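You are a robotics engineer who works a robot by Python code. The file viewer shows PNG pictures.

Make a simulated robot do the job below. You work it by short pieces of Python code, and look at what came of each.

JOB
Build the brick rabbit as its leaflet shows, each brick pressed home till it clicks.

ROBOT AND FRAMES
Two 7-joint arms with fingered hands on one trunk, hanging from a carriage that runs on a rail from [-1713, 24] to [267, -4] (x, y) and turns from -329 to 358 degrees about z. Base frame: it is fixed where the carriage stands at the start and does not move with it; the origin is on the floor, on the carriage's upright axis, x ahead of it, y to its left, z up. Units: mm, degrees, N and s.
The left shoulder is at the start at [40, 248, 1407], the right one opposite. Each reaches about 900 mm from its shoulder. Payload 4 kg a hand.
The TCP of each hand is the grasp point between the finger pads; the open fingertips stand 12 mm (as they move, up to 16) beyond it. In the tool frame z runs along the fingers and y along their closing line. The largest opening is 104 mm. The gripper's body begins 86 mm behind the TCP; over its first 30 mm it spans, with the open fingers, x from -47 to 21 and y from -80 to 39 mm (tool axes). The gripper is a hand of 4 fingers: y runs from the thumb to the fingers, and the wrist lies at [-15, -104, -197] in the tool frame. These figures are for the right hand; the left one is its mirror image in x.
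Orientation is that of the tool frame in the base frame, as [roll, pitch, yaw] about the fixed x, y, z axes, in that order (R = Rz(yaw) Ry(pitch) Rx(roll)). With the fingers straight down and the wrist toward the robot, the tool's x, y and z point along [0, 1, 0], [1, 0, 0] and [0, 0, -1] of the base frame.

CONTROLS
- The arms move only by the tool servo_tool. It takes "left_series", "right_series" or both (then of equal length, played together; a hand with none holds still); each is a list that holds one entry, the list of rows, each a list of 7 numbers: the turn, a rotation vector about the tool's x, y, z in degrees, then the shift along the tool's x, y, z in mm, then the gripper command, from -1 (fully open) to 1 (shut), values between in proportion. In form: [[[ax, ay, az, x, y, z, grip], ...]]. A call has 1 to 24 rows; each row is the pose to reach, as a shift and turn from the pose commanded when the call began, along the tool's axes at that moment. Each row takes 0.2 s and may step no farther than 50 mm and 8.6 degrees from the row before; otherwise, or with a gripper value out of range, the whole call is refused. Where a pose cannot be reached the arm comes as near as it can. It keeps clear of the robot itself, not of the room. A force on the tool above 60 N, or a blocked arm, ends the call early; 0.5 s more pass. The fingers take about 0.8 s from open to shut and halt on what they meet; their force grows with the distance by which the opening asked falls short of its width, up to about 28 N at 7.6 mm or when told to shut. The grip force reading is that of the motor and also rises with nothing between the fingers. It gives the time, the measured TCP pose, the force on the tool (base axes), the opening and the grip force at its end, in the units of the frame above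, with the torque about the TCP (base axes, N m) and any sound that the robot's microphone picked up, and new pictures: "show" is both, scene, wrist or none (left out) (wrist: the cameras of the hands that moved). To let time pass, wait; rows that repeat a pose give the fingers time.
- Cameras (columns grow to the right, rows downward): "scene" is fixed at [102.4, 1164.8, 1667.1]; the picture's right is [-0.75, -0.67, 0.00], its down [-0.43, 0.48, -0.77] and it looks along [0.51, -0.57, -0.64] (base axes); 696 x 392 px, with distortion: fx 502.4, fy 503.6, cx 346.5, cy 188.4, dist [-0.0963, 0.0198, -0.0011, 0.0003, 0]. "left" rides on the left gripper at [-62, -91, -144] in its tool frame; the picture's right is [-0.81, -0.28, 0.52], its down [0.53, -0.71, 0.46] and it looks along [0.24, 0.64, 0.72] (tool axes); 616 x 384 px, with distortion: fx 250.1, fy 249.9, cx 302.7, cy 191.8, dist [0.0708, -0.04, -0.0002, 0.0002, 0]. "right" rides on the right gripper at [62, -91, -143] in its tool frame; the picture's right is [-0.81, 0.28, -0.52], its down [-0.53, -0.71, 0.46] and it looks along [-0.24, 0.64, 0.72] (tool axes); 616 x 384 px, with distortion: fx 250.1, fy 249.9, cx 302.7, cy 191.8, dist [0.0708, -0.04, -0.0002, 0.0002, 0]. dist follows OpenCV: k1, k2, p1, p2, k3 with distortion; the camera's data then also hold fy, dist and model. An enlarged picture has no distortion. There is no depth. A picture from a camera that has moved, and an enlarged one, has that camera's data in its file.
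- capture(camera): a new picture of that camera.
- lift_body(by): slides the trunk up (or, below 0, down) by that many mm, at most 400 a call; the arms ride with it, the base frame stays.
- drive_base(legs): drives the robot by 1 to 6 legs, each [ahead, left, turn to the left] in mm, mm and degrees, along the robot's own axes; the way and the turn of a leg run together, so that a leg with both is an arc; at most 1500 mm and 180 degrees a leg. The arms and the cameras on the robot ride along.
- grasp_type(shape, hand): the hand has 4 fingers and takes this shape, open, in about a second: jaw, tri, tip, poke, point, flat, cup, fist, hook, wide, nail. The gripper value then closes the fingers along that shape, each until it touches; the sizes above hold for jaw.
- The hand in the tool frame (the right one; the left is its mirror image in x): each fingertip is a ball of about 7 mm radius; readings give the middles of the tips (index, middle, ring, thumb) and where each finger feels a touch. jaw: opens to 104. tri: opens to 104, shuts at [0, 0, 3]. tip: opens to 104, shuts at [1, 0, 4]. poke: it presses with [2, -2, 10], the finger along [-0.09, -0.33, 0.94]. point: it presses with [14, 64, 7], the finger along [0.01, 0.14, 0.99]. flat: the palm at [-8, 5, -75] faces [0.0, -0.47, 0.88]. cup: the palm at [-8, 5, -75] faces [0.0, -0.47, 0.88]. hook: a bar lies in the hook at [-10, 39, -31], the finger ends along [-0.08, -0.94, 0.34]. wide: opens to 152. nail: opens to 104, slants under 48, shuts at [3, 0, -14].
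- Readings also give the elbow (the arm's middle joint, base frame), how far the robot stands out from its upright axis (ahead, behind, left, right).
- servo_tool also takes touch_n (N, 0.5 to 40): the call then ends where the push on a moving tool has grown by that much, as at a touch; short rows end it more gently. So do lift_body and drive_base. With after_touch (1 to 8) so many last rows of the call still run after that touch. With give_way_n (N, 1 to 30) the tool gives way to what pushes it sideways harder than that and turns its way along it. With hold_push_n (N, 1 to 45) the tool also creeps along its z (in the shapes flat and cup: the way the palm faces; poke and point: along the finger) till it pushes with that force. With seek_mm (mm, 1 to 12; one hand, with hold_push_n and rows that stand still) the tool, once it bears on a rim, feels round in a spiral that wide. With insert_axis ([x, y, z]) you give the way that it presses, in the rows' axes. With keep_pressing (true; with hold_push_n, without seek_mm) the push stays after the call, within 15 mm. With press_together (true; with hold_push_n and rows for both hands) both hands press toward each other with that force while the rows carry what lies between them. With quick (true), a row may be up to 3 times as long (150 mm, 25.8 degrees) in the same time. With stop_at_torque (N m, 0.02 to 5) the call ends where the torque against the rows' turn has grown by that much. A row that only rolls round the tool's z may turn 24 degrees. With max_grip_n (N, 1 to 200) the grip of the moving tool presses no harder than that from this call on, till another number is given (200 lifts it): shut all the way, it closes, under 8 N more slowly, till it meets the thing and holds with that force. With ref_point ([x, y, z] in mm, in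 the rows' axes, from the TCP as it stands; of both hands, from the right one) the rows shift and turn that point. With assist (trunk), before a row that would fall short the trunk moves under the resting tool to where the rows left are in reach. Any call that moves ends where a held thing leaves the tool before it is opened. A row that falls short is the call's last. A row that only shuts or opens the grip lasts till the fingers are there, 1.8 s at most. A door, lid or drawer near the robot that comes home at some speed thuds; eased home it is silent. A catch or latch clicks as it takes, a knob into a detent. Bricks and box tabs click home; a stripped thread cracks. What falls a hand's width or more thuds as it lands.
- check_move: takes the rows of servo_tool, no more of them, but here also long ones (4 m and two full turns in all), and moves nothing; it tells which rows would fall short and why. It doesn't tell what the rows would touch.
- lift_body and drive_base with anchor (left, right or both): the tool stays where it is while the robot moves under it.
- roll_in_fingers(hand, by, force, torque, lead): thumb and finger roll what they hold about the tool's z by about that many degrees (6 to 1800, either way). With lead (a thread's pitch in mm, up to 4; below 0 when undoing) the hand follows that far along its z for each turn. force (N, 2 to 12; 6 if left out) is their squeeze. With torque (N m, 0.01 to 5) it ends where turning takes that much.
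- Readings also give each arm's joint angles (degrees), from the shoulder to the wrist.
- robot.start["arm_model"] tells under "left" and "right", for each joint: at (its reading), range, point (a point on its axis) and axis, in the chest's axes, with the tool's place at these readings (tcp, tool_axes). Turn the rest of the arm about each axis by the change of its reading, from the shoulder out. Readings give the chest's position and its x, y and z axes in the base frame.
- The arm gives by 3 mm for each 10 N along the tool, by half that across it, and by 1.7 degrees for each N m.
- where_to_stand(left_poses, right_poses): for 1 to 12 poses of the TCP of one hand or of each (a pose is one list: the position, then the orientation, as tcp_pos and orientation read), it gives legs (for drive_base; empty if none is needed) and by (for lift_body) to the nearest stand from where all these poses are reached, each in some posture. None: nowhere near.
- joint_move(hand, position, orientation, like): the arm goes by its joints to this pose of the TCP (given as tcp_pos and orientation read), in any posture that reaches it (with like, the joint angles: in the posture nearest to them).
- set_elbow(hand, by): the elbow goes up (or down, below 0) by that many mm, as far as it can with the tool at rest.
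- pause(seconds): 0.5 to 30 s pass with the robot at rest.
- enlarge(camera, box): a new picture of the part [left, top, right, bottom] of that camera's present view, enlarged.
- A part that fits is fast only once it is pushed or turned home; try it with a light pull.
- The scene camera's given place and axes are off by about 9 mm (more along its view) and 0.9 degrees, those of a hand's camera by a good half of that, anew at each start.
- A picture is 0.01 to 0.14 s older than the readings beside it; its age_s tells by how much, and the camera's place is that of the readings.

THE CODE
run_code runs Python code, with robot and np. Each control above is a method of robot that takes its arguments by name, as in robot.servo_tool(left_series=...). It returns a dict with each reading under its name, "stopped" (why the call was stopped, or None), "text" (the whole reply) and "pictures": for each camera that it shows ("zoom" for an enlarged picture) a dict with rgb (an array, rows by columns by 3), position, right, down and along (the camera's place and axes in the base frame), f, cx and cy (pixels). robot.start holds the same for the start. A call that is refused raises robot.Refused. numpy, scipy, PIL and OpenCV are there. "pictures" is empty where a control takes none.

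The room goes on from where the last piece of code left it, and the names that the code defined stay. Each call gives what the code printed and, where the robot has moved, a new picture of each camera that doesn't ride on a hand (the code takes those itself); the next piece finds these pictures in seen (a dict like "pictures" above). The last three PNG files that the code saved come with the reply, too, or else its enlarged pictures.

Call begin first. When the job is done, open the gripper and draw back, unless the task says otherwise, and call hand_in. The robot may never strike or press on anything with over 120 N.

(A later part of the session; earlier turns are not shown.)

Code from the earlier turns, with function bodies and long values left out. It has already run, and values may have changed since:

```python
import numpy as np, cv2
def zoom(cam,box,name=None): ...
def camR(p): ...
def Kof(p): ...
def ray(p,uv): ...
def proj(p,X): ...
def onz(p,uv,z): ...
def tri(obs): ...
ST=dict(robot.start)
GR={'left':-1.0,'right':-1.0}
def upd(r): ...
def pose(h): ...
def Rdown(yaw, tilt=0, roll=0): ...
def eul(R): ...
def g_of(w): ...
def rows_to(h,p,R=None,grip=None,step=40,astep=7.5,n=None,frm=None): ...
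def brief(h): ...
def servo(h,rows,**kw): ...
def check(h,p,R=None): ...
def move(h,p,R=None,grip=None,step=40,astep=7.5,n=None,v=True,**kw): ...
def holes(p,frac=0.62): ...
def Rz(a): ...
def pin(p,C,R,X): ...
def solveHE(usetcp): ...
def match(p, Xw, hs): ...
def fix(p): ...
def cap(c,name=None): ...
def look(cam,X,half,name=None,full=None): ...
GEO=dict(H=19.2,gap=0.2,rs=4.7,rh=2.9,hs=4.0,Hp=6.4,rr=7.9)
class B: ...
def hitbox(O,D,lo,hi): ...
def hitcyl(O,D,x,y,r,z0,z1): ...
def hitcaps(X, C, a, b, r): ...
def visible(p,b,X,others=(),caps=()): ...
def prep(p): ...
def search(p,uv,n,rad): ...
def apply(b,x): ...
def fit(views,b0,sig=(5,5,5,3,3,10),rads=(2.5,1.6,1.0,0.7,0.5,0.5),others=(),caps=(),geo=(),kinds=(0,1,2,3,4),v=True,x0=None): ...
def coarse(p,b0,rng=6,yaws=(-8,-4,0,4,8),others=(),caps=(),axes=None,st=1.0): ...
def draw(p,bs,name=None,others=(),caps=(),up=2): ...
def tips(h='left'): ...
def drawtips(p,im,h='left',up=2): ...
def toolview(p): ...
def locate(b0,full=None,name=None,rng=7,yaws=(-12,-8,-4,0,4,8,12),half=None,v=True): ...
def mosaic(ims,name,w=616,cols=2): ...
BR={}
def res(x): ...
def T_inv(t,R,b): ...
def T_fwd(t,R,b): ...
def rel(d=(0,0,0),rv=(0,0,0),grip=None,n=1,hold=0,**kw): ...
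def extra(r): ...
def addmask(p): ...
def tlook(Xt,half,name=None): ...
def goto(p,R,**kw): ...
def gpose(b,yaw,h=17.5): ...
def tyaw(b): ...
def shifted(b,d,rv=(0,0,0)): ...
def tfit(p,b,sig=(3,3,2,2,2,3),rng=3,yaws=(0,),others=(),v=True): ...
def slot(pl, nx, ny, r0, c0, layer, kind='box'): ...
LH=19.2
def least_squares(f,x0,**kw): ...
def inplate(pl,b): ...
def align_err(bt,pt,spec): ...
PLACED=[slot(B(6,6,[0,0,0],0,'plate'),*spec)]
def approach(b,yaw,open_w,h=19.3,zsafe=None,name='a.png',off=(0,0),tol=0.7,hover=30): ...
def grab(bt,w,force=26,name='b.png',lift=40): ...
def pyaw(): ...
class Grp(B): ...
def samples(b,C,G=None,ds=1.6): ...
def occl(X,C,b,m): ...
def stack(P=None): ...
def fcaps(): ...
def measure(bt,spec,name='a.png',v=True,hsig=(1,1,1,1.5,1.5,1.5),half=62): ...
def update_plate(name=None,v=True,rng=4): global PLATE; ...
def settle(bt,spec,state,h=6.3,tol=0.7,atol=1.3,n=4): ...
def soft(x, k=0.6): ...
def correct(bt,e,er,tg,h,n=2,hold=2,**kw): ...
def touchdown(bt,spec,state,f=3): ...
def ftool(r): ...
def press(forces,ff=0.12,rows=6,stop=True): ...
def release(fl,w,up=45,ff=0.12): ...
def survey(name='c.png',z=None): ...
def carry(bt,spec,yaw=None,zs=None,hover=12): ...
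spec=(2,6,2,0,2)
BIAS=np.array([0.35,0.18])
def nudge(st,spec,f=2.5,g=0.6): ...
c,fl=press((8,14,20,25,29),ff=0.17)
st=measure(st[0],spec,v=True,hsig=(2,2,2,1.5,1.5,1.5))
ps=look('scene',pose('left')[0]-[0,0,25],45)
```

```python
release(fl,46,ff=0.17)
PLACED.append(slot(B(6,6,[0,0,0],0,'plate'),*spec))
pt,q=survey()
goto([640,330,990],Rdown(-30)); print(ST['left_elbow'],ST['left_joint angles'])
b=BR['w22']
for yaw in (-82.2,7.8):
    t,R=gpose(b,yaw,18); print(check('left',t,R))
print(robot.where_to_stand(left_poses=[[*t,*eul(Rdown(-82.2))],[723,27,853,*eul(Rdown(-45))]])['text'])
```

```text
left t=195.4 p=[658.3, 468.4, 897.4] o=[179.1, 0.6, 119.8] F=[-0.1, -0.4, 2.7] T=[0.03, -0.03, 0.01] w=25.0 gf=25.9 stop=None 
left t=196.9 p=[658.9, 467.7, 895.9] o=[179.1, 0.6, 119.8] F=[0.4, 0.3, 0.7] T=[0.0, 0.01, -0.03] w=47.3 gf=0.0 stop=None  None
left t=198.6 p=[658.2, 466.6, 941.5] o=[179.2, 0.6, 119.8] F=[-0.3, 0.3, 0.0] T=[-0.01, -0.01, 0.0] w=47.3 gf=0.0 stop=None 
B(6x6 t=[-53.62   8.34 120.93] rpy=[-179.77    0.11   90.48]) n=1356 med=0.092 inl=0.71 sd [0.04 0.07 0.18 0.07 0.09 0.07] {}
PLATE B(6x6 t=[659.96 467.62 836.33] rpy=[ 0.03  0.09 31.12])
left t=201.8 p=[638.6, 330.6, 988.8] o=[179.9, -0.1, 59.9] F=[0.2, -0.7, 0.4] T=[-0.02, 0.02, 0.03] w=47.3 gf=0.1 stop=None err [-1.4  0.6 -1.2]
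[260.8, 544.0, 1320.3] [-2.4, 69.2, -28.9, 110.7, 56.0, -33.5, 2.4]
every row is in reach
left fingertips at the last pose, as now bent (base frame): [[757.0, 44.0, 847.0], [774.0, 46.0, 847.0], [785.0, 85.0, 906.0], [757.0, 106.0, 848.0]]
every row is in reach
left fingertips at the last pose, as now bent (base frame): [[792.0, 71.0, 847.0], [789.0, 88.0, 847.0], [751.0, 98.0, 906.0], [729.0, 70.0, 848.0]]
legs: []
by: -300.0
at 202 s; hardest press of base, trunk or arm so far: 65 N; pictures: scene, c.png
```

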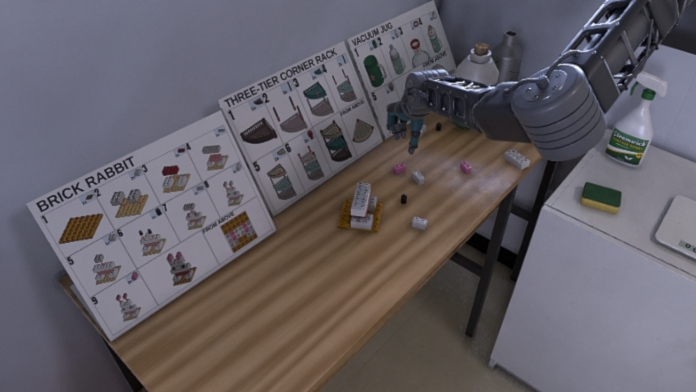

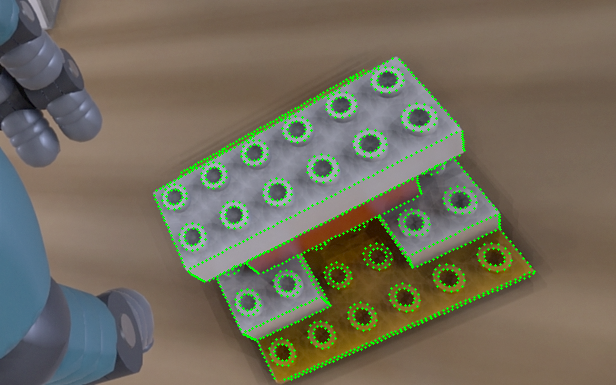

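```python
goto([740,130,960],Rdown(-82.2),grip=g_of(48)); print(ST['left_elbow'],ST['left_joint angles'])
bt=approach(BR['w22'],-82.2,48,h=18.5,zsafe=940)
ps=look('scene',[750,70,900],110,'b.png')
```

```text
left t=203.7 p=[739.7, 130.1, 958.3] o=[-179.7, 0.2, 7.9] F=[-0.8, 0.4, 0.9] T=[-0.02, -0.06, 0.01] w=48.2 gf=0.0 stop=None err [-0.3  0.1 -1.7]
[432.7, 386.3, 1224.0] [35.9, 29.9, -49.4, 73.4, 78.0, -62.4, -62.5]
left t=205.5 p=[758.8, 74.9, 883.7] o=[179.9, 0.2, 7.7] F=[0.0, 0.1, 0.7] T=[0.0, 0.0, 0.01] w=48.2 gf=0.2 stop=None err [-1.9  1.2  0.3]
[457.0, 305.3, 1208.7] [38.5, 14.6, -50.6, 49.8, 77.1, -56.3, -73.6]
B(2x2 t=[ 2.9   1.84 49.29] rpy=[-179.95    0.34   -0.27]) n=181 med=0.041 inl=0.91 sd [0.12 0.18 0.36 0.21 0.19 0.21] {}
B(2x2 t=[-0.21  0.16 21.57] rpy=[-179.97    0.39   -0.26]) n=173 med=0.027 inl=0.84 sd [0.12 0.21 0.35 0.23 0.21 0.23] {}
B(2x2 t=[-1.18  0.57 18.73] rpy=[-179.97    0.43    0.23]) n=180 med=0.029 inl=0.81 sd [0.12 0.21 0.35 0.23 0.21 0.23] {}
B(2x2 t=[-0.05 -0.45 17.83] rpy=[-179.96    0.43    0.25]) n=172 med=0.031 inl=0.82 sd [0.12 0.22 0.37 0.24 0.22 0.24] {}
left t=208.2 p=[761.8, 72.0, 852.4] o=[179.8, 0.2, 8.2] F=[0.1, -0.5, 0.2] T=[0.02, -0.01, 0.0] w=48.2 gf=0.1 stop=None
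at 208 s; hardest press of base, trunk or arm so far: 65 N; pictures: scene, a.png, b.png
```

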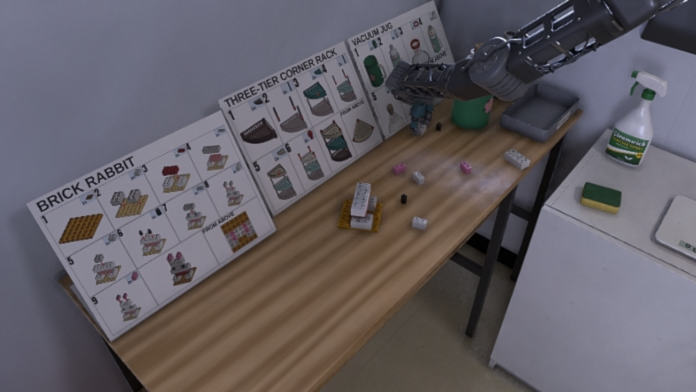

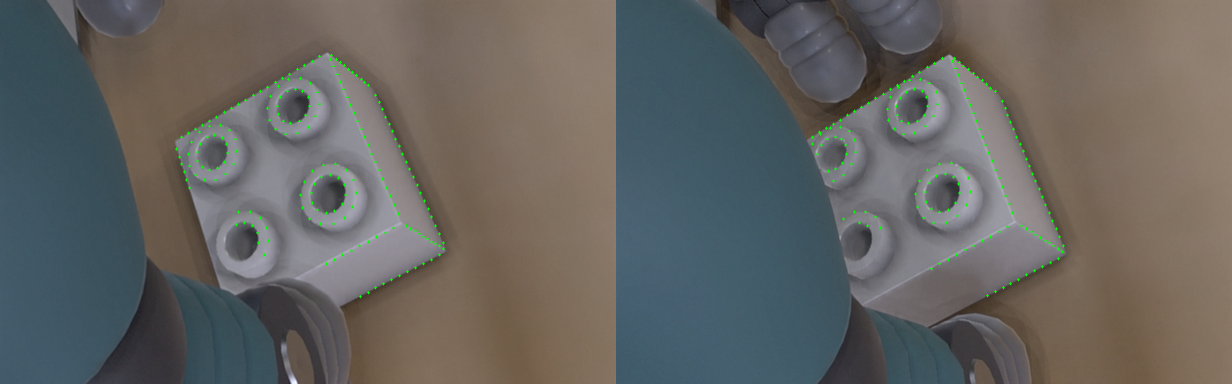

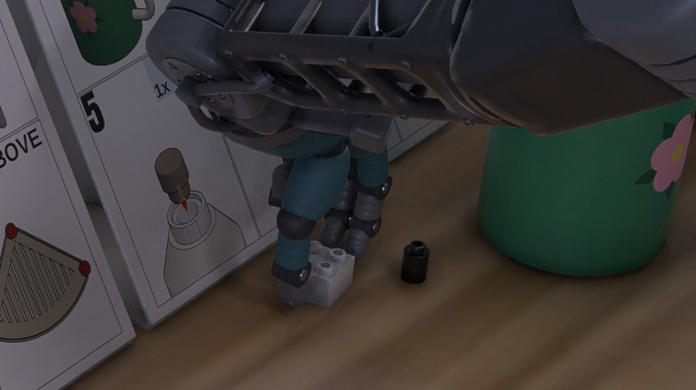

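```python
bt=grab(bt,32)
p0,R0=pose('left'); goto([p0[0]-10,p0[1]+15,950],R0,v=False); goto([680,230,980],Rdown(-50),v=False)
spec=(2,2,2,2,3)
st=carry(bt,spec,zs=978)
```

```text
left t=211.0 p=[761.7, 72.2, 852.3] o=[179.8, 0.2, 8.2] F=[-0.2, 0.8, 0.7] T=[0.02, -0.01, -0.01] w=22.3 gf=26.3 stop=None left_mean force: [-0.25, 0.16, 0.26] | left_touch: [[-10.2, 14.9, 3.9], [8.1, 15.6, 4.2], -, [-0.9, -16.3, 3.1]] [[-9.5, 19.5, 3.8], [7.8, 19.7, 4.4], [25.3, -6.2, -62.3], [0.4, -20.6, 3.2]]
B(2x2 t=[-0.29  0.28 17.44] rpy=[-179.69    0.62    2.16]) n=131 med=0.040 inl=0.82 sd [0.16 0.31 0.51 0.38 0.28 0.28] {}
left t=212.2 p=[760.2, 71.3, 891.8] o=[179.8, 0.2, 8.2] F=[-1.2, -0.1, 0.3] T=[-0.03, -0.02, -0.01] w=22.3 gf=25.7 stop=None left_touch: [[-9.6, 15.1, 4.4], [8.6, 16.0, 3.3], -, [0.0, -16.2, 3.1]]
B(2x2 t=[-0.35  0.32 17.54] rpy=[-179.42    0.37    2.19]) n=131 med=0.057 inl=0.66 sd [0.18 0.33 0.56 0.43 0.33 0.31] {}
left t=218.0 p=[659.2, 465.0, 977.8] o=[-179.9, 0.1, 121.6] F=[0.3, -0.1, -0.8] T=[0.0, -0.02, 0.03] w=22.0 gf=25.9 stop=None err [-0.8 -2.6 -0.2]
B(2x2 t=[-0.76  0.14 17.82] rpy=[180.     0.56  -1.51]) n=124 med=0.058 inl=0.90 sd [0.16 0.3  0.5  0.41 0.29 0.26] {}
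B(6x6 t=[  2.52   1.9  142.41] rpy=[-179.86   -0.03   90.56]) n=1358 med=0.096 inl=0.67 sd [0.05 0.06 0.2  0.07 0.07 0.05] {}
ERR [-1.8  -3.   61.99] [ 0.42 -0.03  2.07]
cmd [ 2.51  1.22 49.99] [ 0.   -0.    1.77] [0.5, -0.3, 0.3] None
B(2x2 t=[ 0.06  0.1  17.63] rpy=[-179.47   -0.07   -0.62]) n=129 med=0.052 inl=0.87 sd [0.16 0.3  0.48 0.4  0.28 0.27] {}
B(6x6 t=[-1.    0.93 94.09] rpy=[-179.97    0.     88.52]) n=1139 med=0.105 inl=0.65 sd [0.06 0.09 0.24 0.11 0.08 0.06] {}
ERR [-0.8   1.11 13.85] [-0.09  0.53 -0.87]
at 220 s; hardest press of base, trunk or arm so far: 65 N; pictures: scene, b.png, a.png, c.png
```

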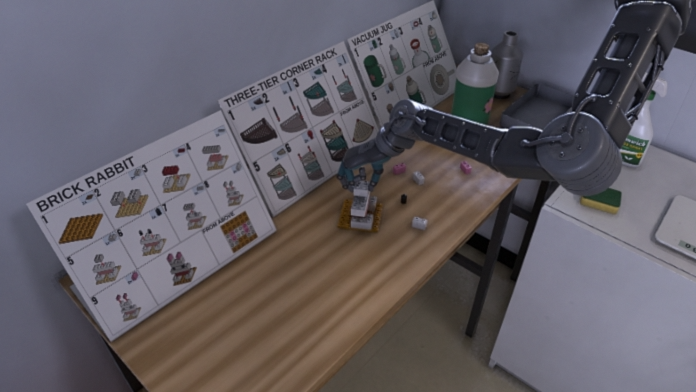

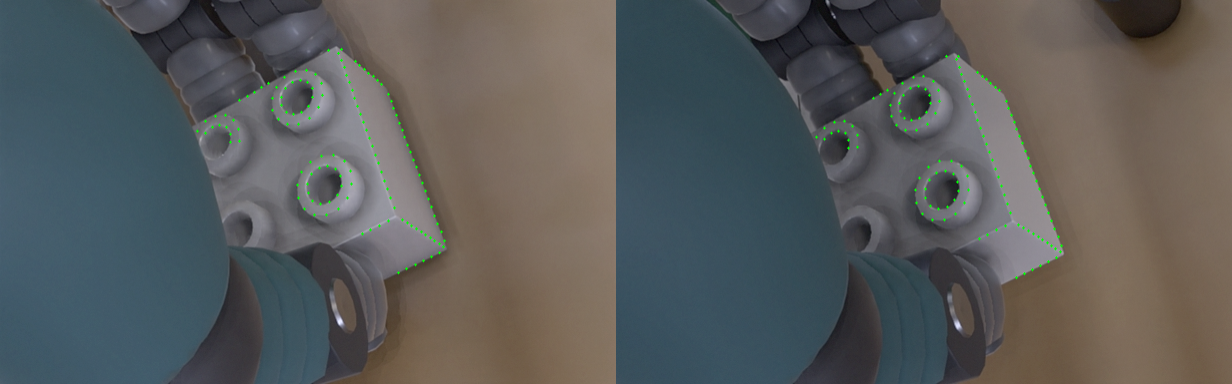

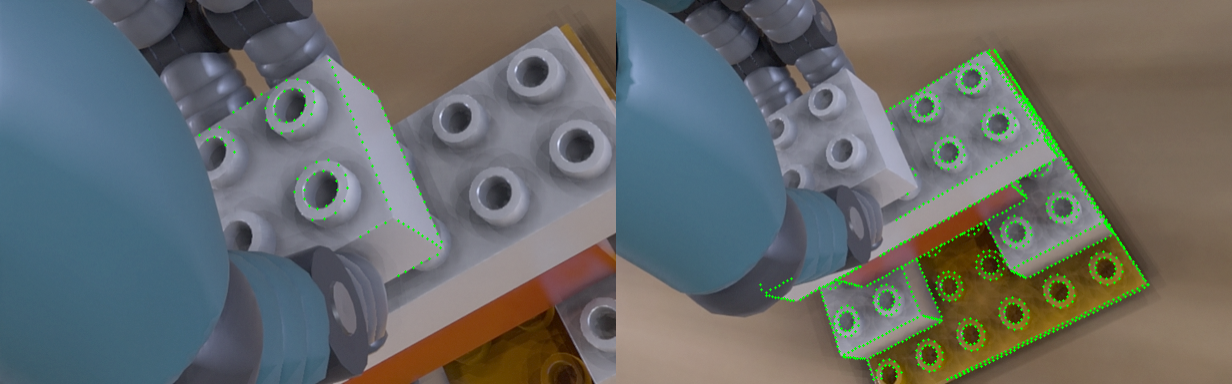

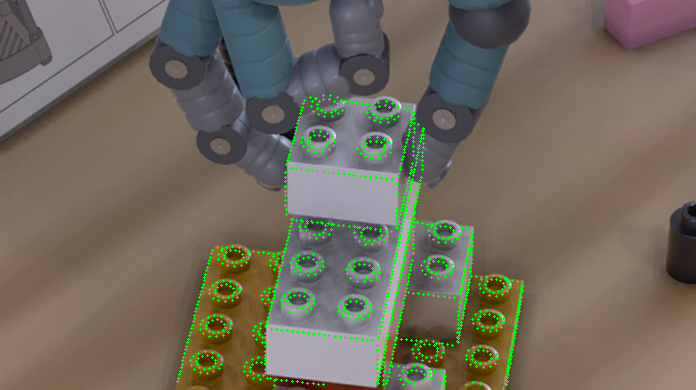

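```python
def entered(st): return st[2][2]<3.6 and np.hypot(*(st[2][:2]-BIAS*0.6))<0.55 and abs(st[3][2])<0.8
def seat(st,spec):
    st=settle(st[0],spec,st,n=3)
    if np.hypot(*st[2][:2])>1.0: print('not aligned'); return st,False
    st=touchdown(st[0],spec,st)
    for i in range(3):
        if entered(st): break
        st=nudge(st,spec)
    print('entered',entered(st)); return st,entered(st)
st,ok=seat(st,spec)
if ok:
    c,fl=press((8,13,18),ff=0.17)
    st=measure(st[0],spec,v=True,hsig=(2,2,2,1.5,1.5,1.5))
ps=look('scene',pose('left')[0]-[0,0,25],45); draw(ps,[],'b.png',up=1)
```

```text
cmd [-0.55  0.33  7.56] [-0.26  0.01 -0.57] [-0.7, -0.1, 0.3] None
ERR [-0.32  1.11  6.06] [-0.71  0.45 -4.62]
cmd [-0.68  0.19 -0.24] [ 0.01  0.45 -4.31] [0.8, 0.6, -0.3] None
ERR [-0.17  1.89  7.12] [-0.49  0.52 -0.49]
cmd [-1.3  -0.08  0.81] [-0.26 -0.02 -0.  ] [0.0, 0.2, -0.1] None
ERR [-0.25  0.24  5.63] [0.13 0.13 2.37]
left t=223.3 p=[660.8, 467.7, 918.5] o=[179.9, -0.6, 124.5] F=[-0.1, 0.4, 0.2] T=[0.0, -0.03, 0.02] w=21.9 gf=26.4 stop=stopped in row 6 (left hand): the force on the too 
ERR [-1.35  2.26  2.51] [1.03 0.17 3.69]
nudge [-1.3   0.95 -0.01] [-0.02 -0.    2.22] [ 0.24 -0.29 -2.52] 
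ERR [0.21 0.22 2.94] [ 1.4  -0.24 -0.41]
entered True
8 p [661.4, 467.1, 918.1] Ft [ 1.16 -0.49 -7.32] T [0.01, 0.03, 0.02] w 21.7 [[-8.6, 15.2, 3.6], [7.9, 14.2, 3.8], None, [-0.5, -16.5, 3.4]]   None
13 p [662.2, 468.4, 914.6] Ft [  0.46  -2.13 -12.35] T [0.0, 0.05, 0.04] w 21.7 [[-8.3, 14.8, 4.1], [7.8, 14.8, 2.2], None, [0.6, -17.1, 3.2]] HEARD click None
B(2x2 t=[ 0.19 -0.19 16.95] rpy=[-179.69   -0.36   -0.42]) n=121 med=0.050 inl=0.83 sd [0.27 0.57 0.83 0.56 0.34 0.31] {}
B(6x6 t=[-0.54 -1.58 78.71] rpy=[179.63  -0.84  89.32]) n=1099 med=0.112 inl=0.63 sd [0.06 0.1  0.24 0.13 0.08 0.07] {}
ERR [ 0.49  0.31 -0.82] [ 0.01 -0.53 -0.27]
at 227 s; hardest press of base, trunk or arm so far: 65 N; pictures: scene, a.png, b.png
```

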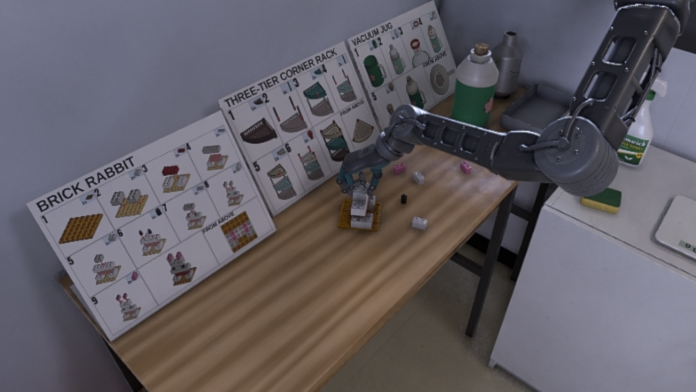

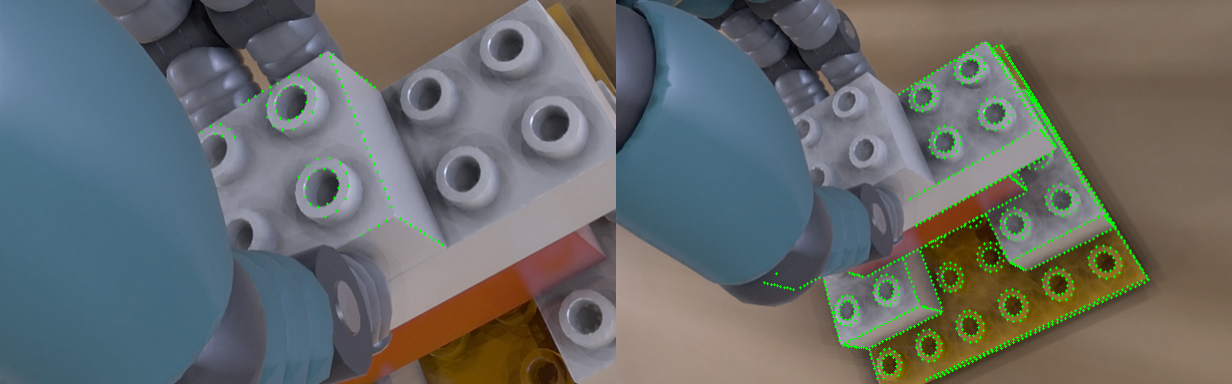

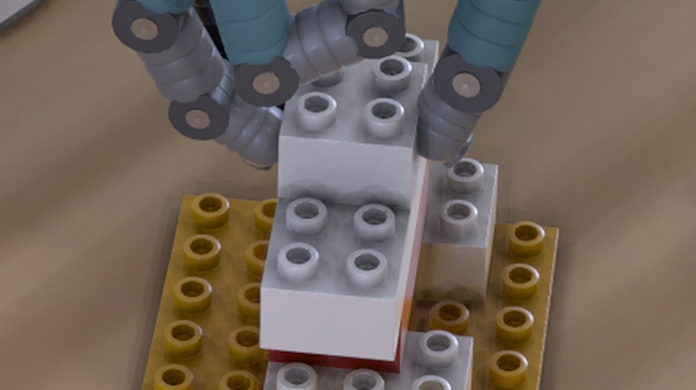

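```python
release(fl,46,ff=0.17)
PLACED.append(slot(B(6,6,[0,0,0],0,'plate'),*spec))
pt,q=survey()
goto([560,480,990],Rdown(31))
r=upd(robot.grasp_type(shape='tip',hand='left')); GR['left']=-1; print(ST['left_fingertips'])
r=rel(grip=g_of(28),hold=2); print(ST['left_fingertips'],ST['left_gripper_width'])
r=rel(grip=g_of(15),hold=2); print(ST['left_fingertips'],ST['left_gripper_width'])
p=tlook([0,0,0],35); draw(p,[],'a.png',up=1)
ps=look('scene',pose('left')[0]+[0,0,25],60); draw(ps,[],'b.png',up=1)
```

```text
left t=228.4 p=[662.8, 468.0, 915.6] o=[179.6, -0.5, 122.4] F=[0.0, -0.9, 1.3] T=[-0.01, 0.02, -0.01] w=21.7 gf=25.7 stop=None 
left t=230.0 p=[662.8, 468.0, 915.5] o=[179.6, -0.5, 122.4] F=[0.0, 0.3, 1.0] T=[0.01, -0.01, -0.01] w=46.5 gf=0.0 stop=None  None
left t=231.6 p=[662.2, 467.8, 959.0] o=[179.6, -0.6, 122.4] F=[-0.3, -0.4, 0.6] T=[0.0, -0.02, -0.01] w=46.5 gf=0.1 stop=None 
B(6x6 t=[-55.91  11.65 141.69] rpy=[-179.79   -0.16   88.4 ]) n=1409 med=0.121 inl=0.59 sd [0.04 0.1  0.22 0.08 0.08 0.07] {}
PLATE B(6x6 t=[662.68 467.76 835.54] rpy=[ 0.1  -0.03 32.8 ])
left t=233.5 p=[558.8, 479.9, 988.4] o=[179.7, 0.2, 120.8] F=[-0.4, 0.0, -0.7] T=[-0.01, -0.02, -0.01] w=46.4 gf=0.0 stop=None err [-1.2 -0.1 -1.6]
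[[-0.7, 58.1, 1.8], [8.7, -3.1, -43.5], [25.2, -7.0, -55.0], [-0.3, -58.7, 1.1]]
[[0.0, 20.6, 4.0], [9.3, -3.9, -47.9], [24.8, -6.4, -56.3], [-0.1, -22.5, 2.5]] 26.8
[[-0.6, 14.3, 4.3], [8.9, -4.5, -47.3], [24.8, -6.4, -56.3], [0.1, -15.4, 2.6]] 12.8
at 238 s; hardest press of base, trunk or arm so far: 65 N; pictures: scene, c.png, a.png, b.png
```

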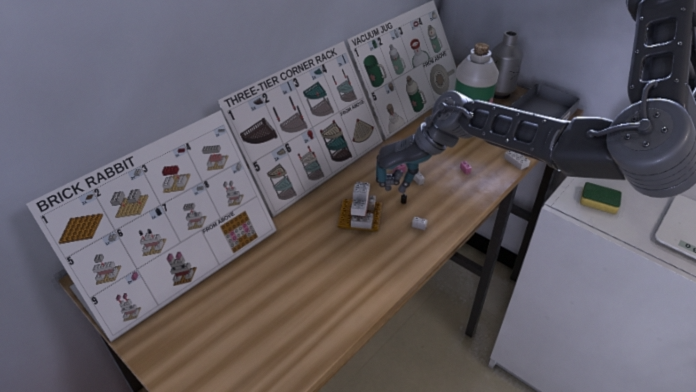

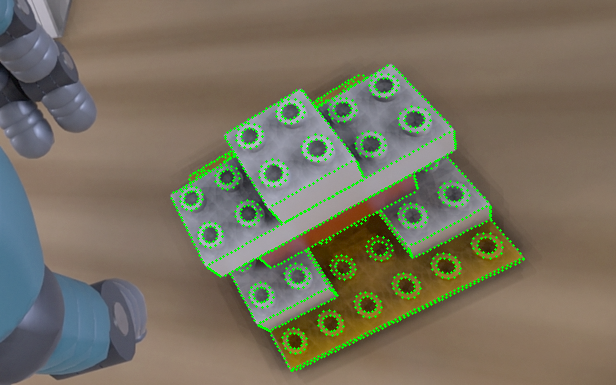

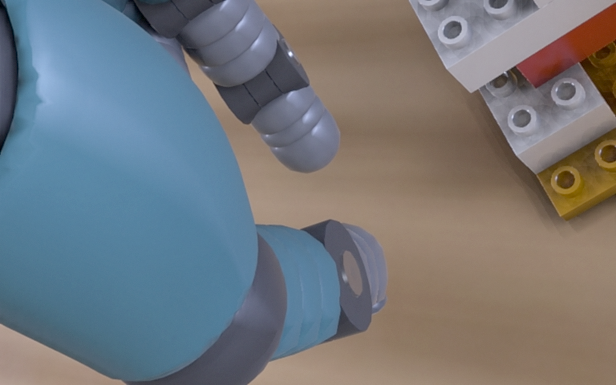

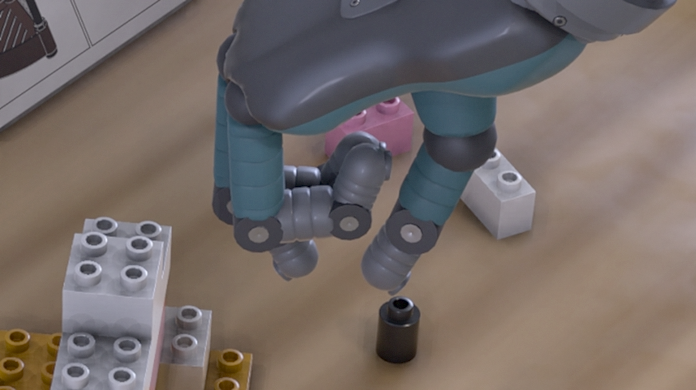

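```python
SPECS=[(3,2,1,4,0),(3,2,1,0,0),(2,4,2,1,1),(2,6,2,0,2),(2,2,2,2,3)]
def rebuild(lh,dz=0):
    global LH,PLACED
    LH=lh; PLACED=[slot(B(6,6,[0,0,0],0,'plate'),*s) for s in SPECS]
for lh in (18.9,19.05,19.2,19.35,19.5):
    rebuild(lh); g=Grp(pt.t,pt.R,[B(6,6,[0,0,0],0,'plate')]+PLACED); print(lh,end=' '); fit([q],g,sig=(2,2,2,1,1,1),rads=(.7,.5,.4))
rebuild(19.2)
for o in [B(6,6,[0,0,0],0,'plate')]+PLACED:
    b0=inplate(pt,o); oth=[inplate(pt,x) for x in PLACED if x is not o]
    b=fit([q],b0,sig=(2,2,.05,.05,.05,1),rads=(.7,.5,.4),others=oth,v=False); print(b.q,pt.R.T@(b.t-b0.t),eul(b0.R.T@b.R))
```

```text
18.9 B(6x6 t=[-55.88  11.5  141.26] rpy=[-179.76   -0.38   88.38]) n=1401 med=0.135 inl=0.54 sd [0.05 0.1  0.22 0.08 0.08 0.07] {}
19.05 B(6x6 t=[-55.89  11.57 141.47] rpy=[-179.77   -0.27   88.38]) n=1406 med=0.126 inl=0.57 sd [0.05 0.1  0.22 0.08 0.08 0.07] {}
19.2 B(6x6 t=[-55.9   11.65 141.68] rpy=[-179.78   -0.16   88.39]) n=1409 med=0.122 inl=0.59 sd [0.04 0.1  0.22 0.08 0.08 0.07] {}
19.35 B(6x6 t=[-55.9   11.72 141.91] rpy=[-179.79   -0.06   88.38]) n=1412 med=0.119 inl=0.59 sd [0.04 0.1  0.22 0.08 0.08 0.07] {}
19.5 B(6x6 t=[-55.91  11.79 142.14] rpy=[-179.8     0.04   88.38]) n=1413 med=0.121 inl=0.57 sd [0.04 0.1  0.22 0.08 0.08 0.07] {}
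(405, 0.1261776637136141, 0.5753086419753086) [-0.08  0.03 -0.  ] [-0.    0.    0.03]
(145, 0.11242175506346513, 0.6137931034482759) [-0.01 -0.02  0.  ] [-0.  -0.   0.1]
(153, 0.10282584010105127, 0.6209150326797386) [ 0.03  0.01 -0.  ] [ 0.   -0.    0.01]
(100, 0.04711267228821517, 0.97) [0.12 0.03 0.  ] [-0.    0.    0.01]
(402, 0.07446017311762476, 0.7338308457711443) [ 0.04 -0.01  0.  ] [ 0.   -0.    0.01]
(203, 0.09727426281801832, 0.7684729064039408) [-0.12 -0.01  0.  ] [ 0.   -0.   -0.22]
at 238 s; hardest press of base, trunk or arm so far: 65 N; pictures: none, as the robot has not moved
```

```python
def approach(b,yaw,open_w,h=19.3,zsafe=None,name='a.png',off=(0,0),tol=0.7,hover=30,ltol=1.3,R=None,n=5):
    t,R_=gpose(b,yaw,h); R=R_ if R is None else R; p0,R0=pose('left')
    zs=zsafe or max(p0[2],950)
    if p0[2]<zs-5: goto([p0[0],p0[1],zs],R0,v=False)
    goto([t[0],t[1],zs],R,grip=g_of(open_w),v=False); goto(t+[0,0,hover],R); print(ST['left_elbow'],ST['left_joint angles'])
    bt=T_inv(*pose('left'),b); half=max(26,max(b.nx,b.ny)*7+18); ims=[]
    p=tlook(bt.t-[0,0,10],half); bt=tfit(p,bt,sig=(3,3,.6,.3,.3,3 if b.kind!='round' else .1),rng=4.2); ims.append(draw(p,[bt],caps=fcaps(),up=1))
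    for it in range(n):
        d=bt.t-[off[0],off[1],h+(2.5 if it==0 else 0)]; rv=[0,0,tyaw(bt) if b.kind!='round' else 0]
        if it>0 and abs(d[2])<tol and abs(d[0])<ltol and abs(d[1])<1.3 and abs(rv[2])<1: break
        dd=soft(d) if it>0 else d
        r=rel(dd,rv,n=4 if it==0 else 1,hold=1,**({'touch_n':4} if it==0 else {})); 
        if r['stopped']: print(brief('left'),extra(r)); raise Exception('touch')
        bt=shifted(bt,d,rv)
        p=tlook(bt.t-[0,0,10],half); bt=tfit(p,bt,sig=(2,2,1,.3,.3,1 if b.kind!='round' else .1))
    ims.append(draw(p,[bt],caps=fcaps(),up=1)); mosaic(ims,name); print(brief('left'))
    return bt
bt=approach(BR['k1'],40,30,h=18.8,zsafe=975,off=(-0.2,0.4),ltol=0.5)
ps=look('scene',pose('left')[0],35); draw(ps,[T_fwd(*pose('left'),bt)],'b.png',up=1)
```

```text
left t=240.2 p=[611.5, 357.4, 882.9] o=[-179.9, -0.2, 129.9] F=[0.1, 0.2, -0.8] T=[0.02, 0.02, 0.02] w=28.6 gf=0.1 stop=None err [ 0.2 -1.1 -1. ]
[210.3, 432.3, 1183.3] [-12.9, 36.7, -20.3, 103.9, -8.1, -65.6, 77.0]
B(1x1 t=[ 0.8   0.27 47.98] rpy=[179.95   0.28 129.9 ]) n=66 med=0.091 inl=0.70 sd [0.19 0.28 0.54 0.27 0.26 0.1 ] {}
B(1x1 t=[ 0.45  0.68 21.32] rpy=[179.95   0.35 129.9 ]) n=55 med=0.078 inl=0.73 sd [0.27 0.43 0.74 0.27 0.26 0.1 ] {}
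B(1x1 t=[-0.51  0.78 18.97] rpy=[179.95   0.4  129.9 ]) n=57 med=0.080 inl=0.72 sd [0.27 0.42 0.72 0.27 0.26 0.1 ] {}
left t=242.4 p=[610.8, 358.8, 854.3] o=[-179.7, -0.2, 130.0] F=[-0.7, 0.2, 0.0] T=[-0.03, 0.01, 0.01] w=28.6 gf=0.1 stop=None
at 242 s; hardest press of base, trunk or arm so far: 65 N; pictures: scene, a.png, b.png
```

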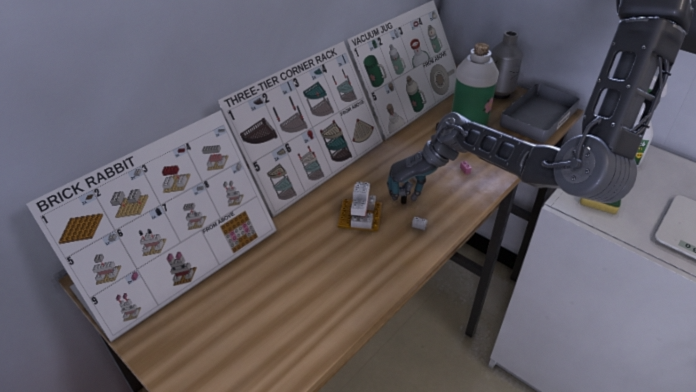

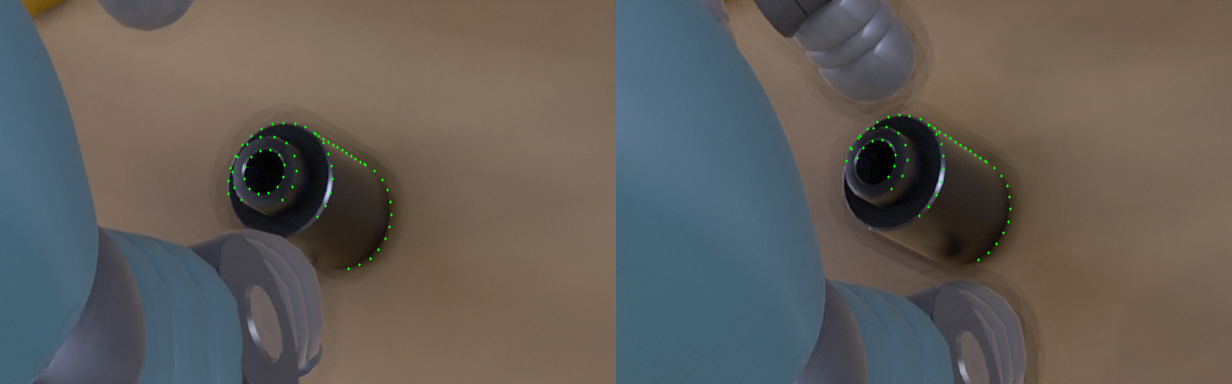

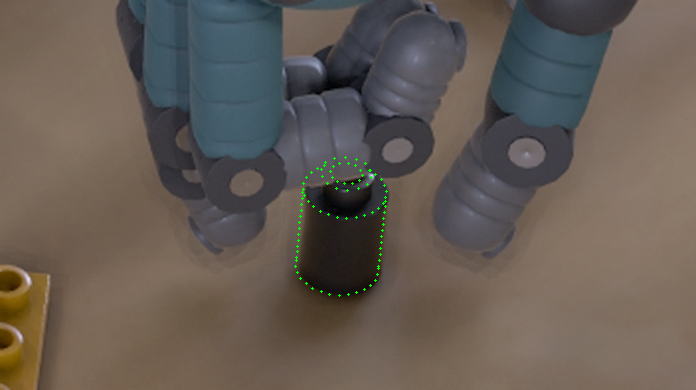

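```python
def fcaps():
    f=np.array(ST['left_fingertips']); c=[]
    for i in ((0,1) if ST['left_shape']=='tri' else (0,)):
        c.append((f[i],f[i]+[0,16,-12],8.0)); c.append((f[i]+[0,16,-12],f[i]+[0,22,-42],10))
    c.append((f[3],f[3]+[0,-9,-15],9.5)); c.append((f[3]+[0,-9,-15],f[3]+[-2,-14,-40],11)); c.append((f[3]+[-2,-12,-42],f[3]+[-2,-12,-46],14.5))
    return c
def grab(bt,w,force=26,name='b.png',lift=40):
    half=max(24,max(bt.nx,bt.ny)*7+18); sg=(2,2,1,2,2,3 if bt.kind!='round' else .1)
    r=rel(grip=g_of(w+4),hold=1)
    r=rel(grip=1,hold=2,max_grip_n=force); print(brief('left'),extra(r),ST['left_fingertips'])
    p=tlook(bt.t-[0,0,10],half); bt=tfit(p,bt,sig=sg); i1=draw(p,[bt],caps=fcaps(),up=1)
    r=rel((0,0,-lift),n=4,hold=1); print(brief('left'),extra(r))
    p=tlook(bt.t-[0,0,10],half); bt=tfit(p,bt,sig=sg); i2=draw(p,[bt],caps=fcaps(),up=1)
    mosaic([i1,i2],name); return bt
bt=grab(bt,15.3,force=9)
ps=look('scene',pose('left')[0],35); draw(ps,[T_fwd(*pose('left'),bt)],'c.png',up=1)
```

```text
left t=245.5 p=[610.9, 358.8, 854.4] o=[-179.7, -0.2, 130.0] F=[-0.8, -0.2, -0.2] T=[0.0, 0.03, 0.0] w=11.5 gf=8.2 stop=None left_mean force: [0.02, -0.04, 0.17] | left_touch: [[-1.1, 7.9, 4.4], -, -, [0.0, -7.9, 2.4]] [[-1.4, 12.1, 3.9], [7.9, -3.1, -56.2], [25.0, -6.3, -64.5], [-0.3, -12.9, 3.1]]
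B(1x1 t=[-0.94  0.51 19.04] rpy=[179.1    0.53 129.89]) n=38 med=0.052 inl=0.76 sd [0.32 0.51 0.92 0.7  0.51 0.1 ] {}
left t=246.7 p=[611.2, 358.9, 893.7] o=[-179.7, -0.2, 130.0] F=[-0.4, -0.5, -0.5] T=[-0.03, 0.01, 0.04] w=11.6 gf=9.4 stop=None left_touch: [[-0.8, 7.9, 4.2], -, -, [0.5, -8.2, 3.5]]
B(1x1 t=[-0.89  0.51 19.14] rpy=[179.07   0.34 129.89]) n=39 med=0.034 inl=0.82 sd [0.31 0.51 0.92 0.66 0.45 0.1 ] {}
at 247 s; hardest press of base, trunk or arm so far: 65 N; pictures: scene, b.png, c.png
```

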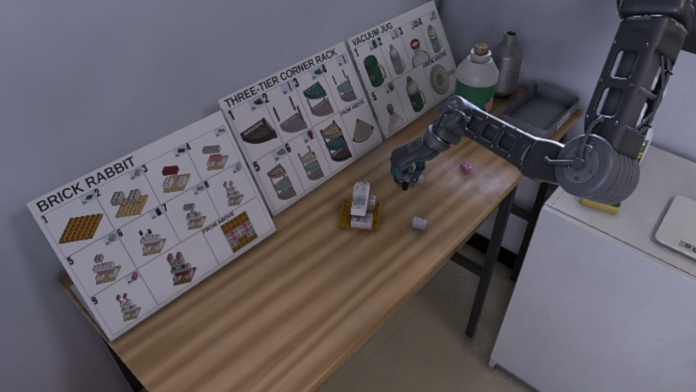

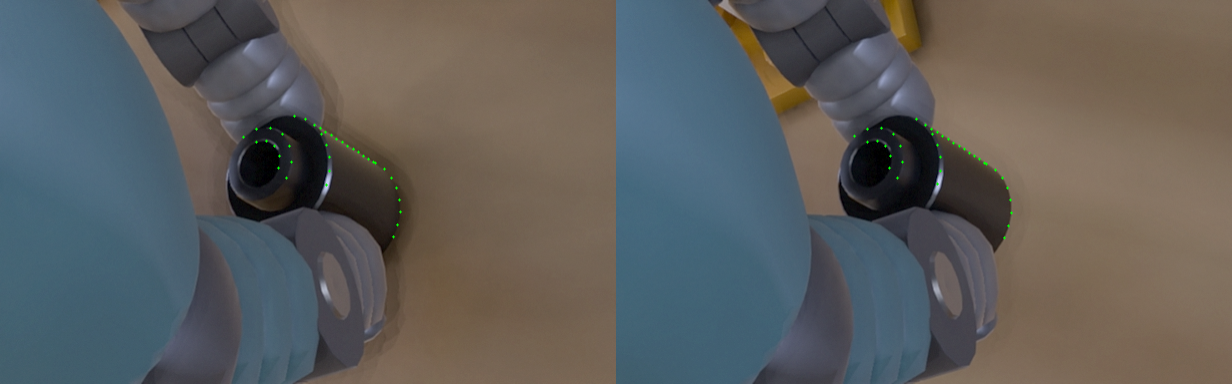

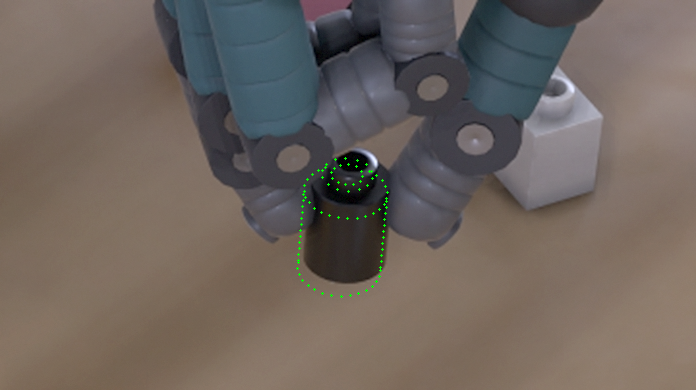

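```python
def fcaps():
    f=np.array(ST['left_fingertips']); c=[]
    for i in ((0,1) if ST['left_shape']=='tri' else (0,)):
        c.append((f[i],f[i]+[0,16,-12],7.5)); c.append((f[i]+[0,16,-12],f[i]+[0,22,-42],10))
    c.append((f[3],f[3]+[0,-10,-15],9.0))
    if ST['left_shape']=='tri': c.append((f[3]+[0,-10,-15],f[3]+[0,-18,-40],10)); c.append((f[3]+[0,-18,-42],f[3]+[0,-18,-46],14.5))
    return c
def slot(pl,nx,ny,r0,c0,layer,kind=None):
    kind=kind or ('round' if nx==ny==1 else 'box')
    loc=np.array([(r0+(nx-1)/2-2.5)*16,(c0+(ny-1)/2-2.5)*16,GEO['Hp']+layer*LH])
    return B(nx,ny,pl.t+pl.R@loc,pl.R,kind)
spec=(1,1,2,1,3)
st=carry(bt,spec,zs=985,hover=30)
```

```text
left t=248.9 p=[669.0, 443.4, 985.2] o=[-180.0, 0.1, 122.9] F=[0.3, 0.0, -0.6] T=[0.0, 0.02, 0.04] w=11.6 gf=10.0 stop=None err [0.  0.1 0.2]
B(1x1 t=[-0.85  0.55 19.41] rpy=[179.21   0.34 129.89]) n=60 med=0.037 inl=0.83 sd [0.25 0.4  0.69 0.54 0.41 0.1 ] {}
B(6x6 t=[ 23.4    6.71 148.59] rpy=[-179.95   -0.14   90.1 ]) n=1382 med=0.108 inl=0.62 sd [0.07 0.08 0.2  0.07 0.07 0.06] {}
ERR [ 1.56 -0.14 66.59] [-0.88  0.1  -0.  ]
cmd [-0.09 -1.05 36.58] [-0.    0.58  0.  ] [-0.1, 0.2, 0.3] None
B(1x1 t=[-1.83  0.66 19.39] rpy=[177.42  -1.54 129.91]) n=59 med=0.068 inl=0.71 sd [0.26 0.42 0.72 0.68 0.46 0.1 ] {}
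B(6x6 t=[ 23.96   7.57 112.45] rpy=[179.53  -0.23  89.69]) n=1220 med=0.111 inl=0.64 sd [0.08 0.09 0.2  0.08 0.08 0.06] {}
ERR [ 0.58 -2.52 30.22] [-0.5   2.61  0.03]
at 251 s; hardest press of base, trunk or arm so far: 65 N; pictures: scene, a.png, c.png
```

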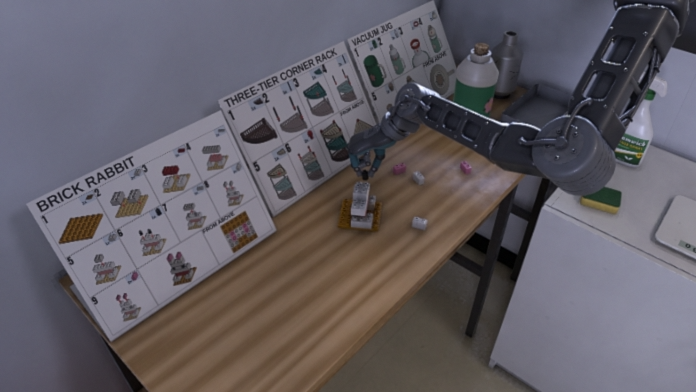

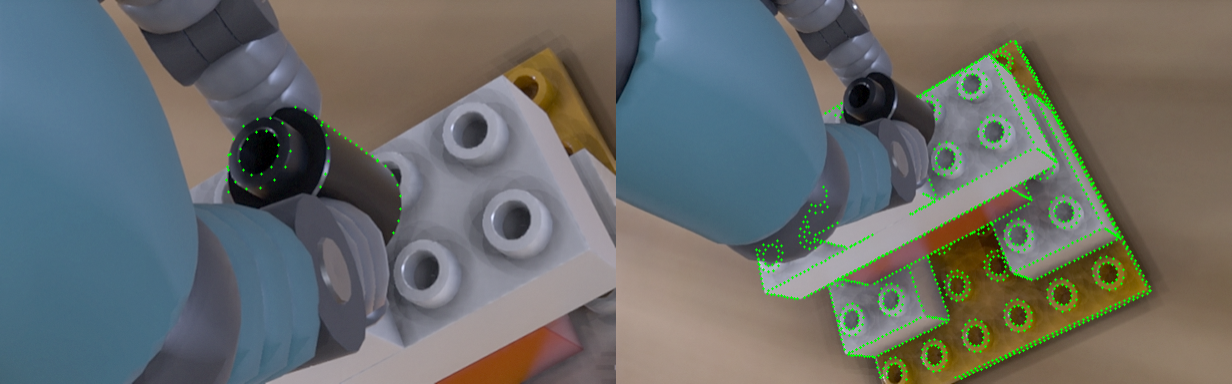

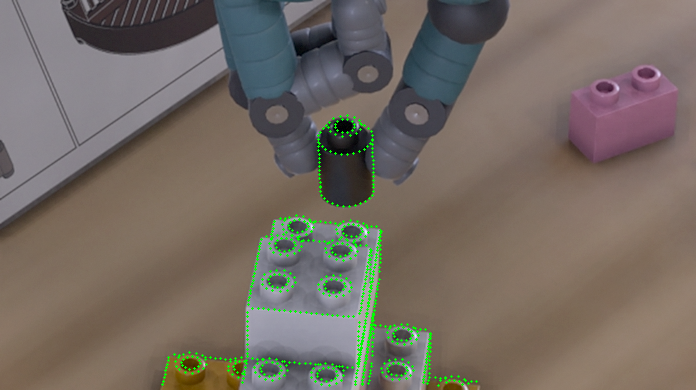

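```python
def step_to(st,h,off=(0,0),tilt=True,**kw):
    bt,pt,e,er,tg=st; e=e-np.r_[off,0]
    r=correct(bt,e,er*(1 if tilt else 0),tg,h,n=max(1,int(abs(e[2]-h)/4)),hold=1,**kw)
    return measure(bt,spec,v=True),r
st=measure(st[0],spec)
st,r=step_to(st,22,off=(0,-1.0))
st,r=step_to(st,12,off=(0,-1.0),touch_n=2)
ps=look('scene',pose('left')[0],35); draw(ps,[],'c.png',up=1)
```

```text
B(1x1 t=[-1.78  0.61 19.73] rpy=[176.55  -1.94 129.94]) n=59 med=0.052 inl=0.75 sd [0.25 0.41 0.71 0.58 0.43 0.1 ] {}
B(6x6 t=[ 23.96   7.57 112.45] rpy=[179.53  -0.23  89.69]) n=1217 med=0.111 inl=0.65 sd [0.08 0.09 0.2  0.08 0.08 0.06] {}
ERR [ 0.54 -2.46 29.87] [-0.91  3.48  0.05]
cmd [ 0.58 -1.4   7.93] [-3.18  0.63 -0.02] [-0.1, 0.0, 0.5] None
B(1x1 t=[-1.78  0.49 20.11] rpy=[176.54  -1.34 129.94]) n=60 med=0.062 inl=0.80 sd [0.25 0.39 0.69 0.57 0.44 0.1 ] {}
B(6x6 t=[ 23.08   3.56 104.71] rpy=[178.99  -3.38  89.77]) n=1161 med=0.116 inl=0.63 sd [0.08 0.11 0.22 0.1  0.09 0.06] {}
ERR [-0.16 -2.32 21.21] [-0.76 -0.13 -0.  ]
cmd [ 0.4  -0.47  9.2 ] [0.   0.46 0.03] [0.1, -0.5, 0.3] None
B(1x1 t=[-1.7   0.54 20.25] rpy=[176.45  -1.36 129.94]) n=60 med=0.079 inl=0.72 sd [0.25 0.39 0.69 0.58 0.45 0.1 ] {}
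B(6x6 t=[21.86  4.81 96.21] rpy=[178.41  -3.28  89.72]) n=1134 med=0.105 inl=0.64 sd [0.08 0.11 0.21 0.1  0.09 0.06] {}
ERR [-0.72 -1.63 12.31] [-0.25  0.06 -0.  ]
at 252 s; hardest press of base, trunk or arm so far: 65 N; pictures: scene, a.png, c.png
```

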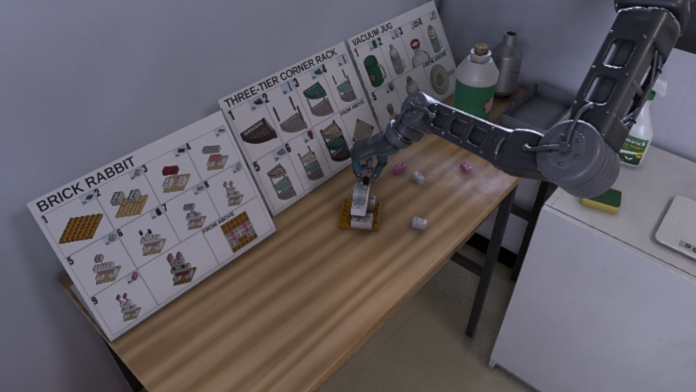

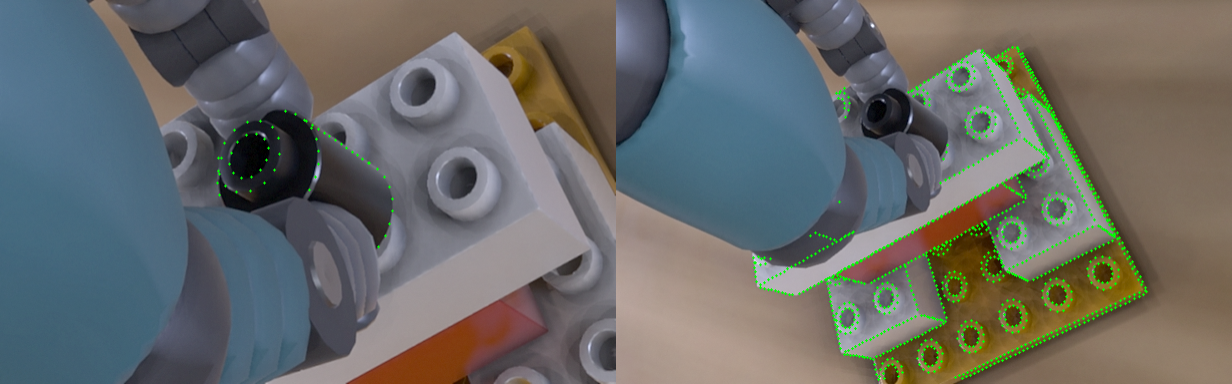

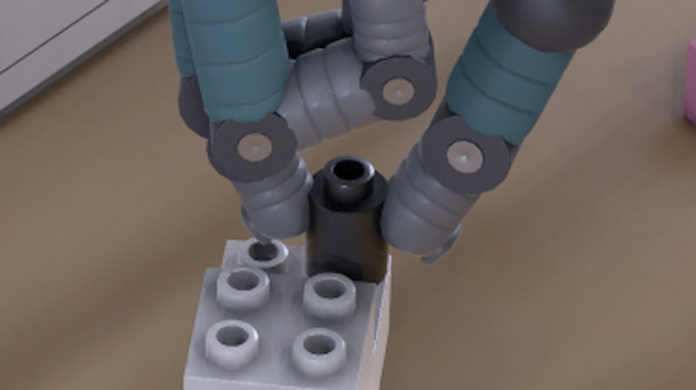

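```python
st,r=step_to(st,6.5,off=(0,-0.2),touch_n=2)
for i in range(3):
    if np.hypot(*(st[2][:2]-[0.1,-0.1]))<0.6: break
    st,r=step_to(st,6.3,off=(0.1,-0.1))
ps=look('scene',pose('left')[0],35); draw(ps,[],'c.png',up=1)
```

```text
cmd [0.67 0.02 5.84] [-0. -0. -0.] [-0.1, -0.1, 0.6] None
B(1x1 t=[-1.47  0.49 20.52] rpy=[176.34  -1.97 129.94]) n=58 med=0.067 inl=0.78 sd [0.25 0.39 0.7  0.56 0.45 0.1 ] {}
B(6x6 t=[21.19  5.03 90.63] rpy=[178.48  -3.28  89.74]) n=1084 med=0.109 inl=0.64 sd [0.08 0.11 0.21 0.11 0.09 0.06] {}
ERR [-0.66 -0.48  6.5 ] [-0.    0.59  0.  ]
cmd [0.18 0.26 0.23] [-0.29  0.   -0.01] [-0.9, 0.3, -1.0] None
B(1x1 t=[-1.43  0.55 20.75] rpy=[176.21  -2.03 129.95]) n=58 med=0.065 inl=0.72 sd [0.25 0.39 0.69 0.57 0.45 0.1 ] {}
B(6x6 t=[20.58  3.38 90.51] rpy=[178.37  -3.78  89.77]) n=1096 med=0.109 inl=0.64 sd [0.08 0.11 0.21 0.11 0.09 0.06] {}
ERR [0.49 0.03 6.16] [0.05 0.21 0.  ]
at 254 s; hardest press of base, trunk or arm so far: 65 N; pictures: scene, a.png, c.png
```

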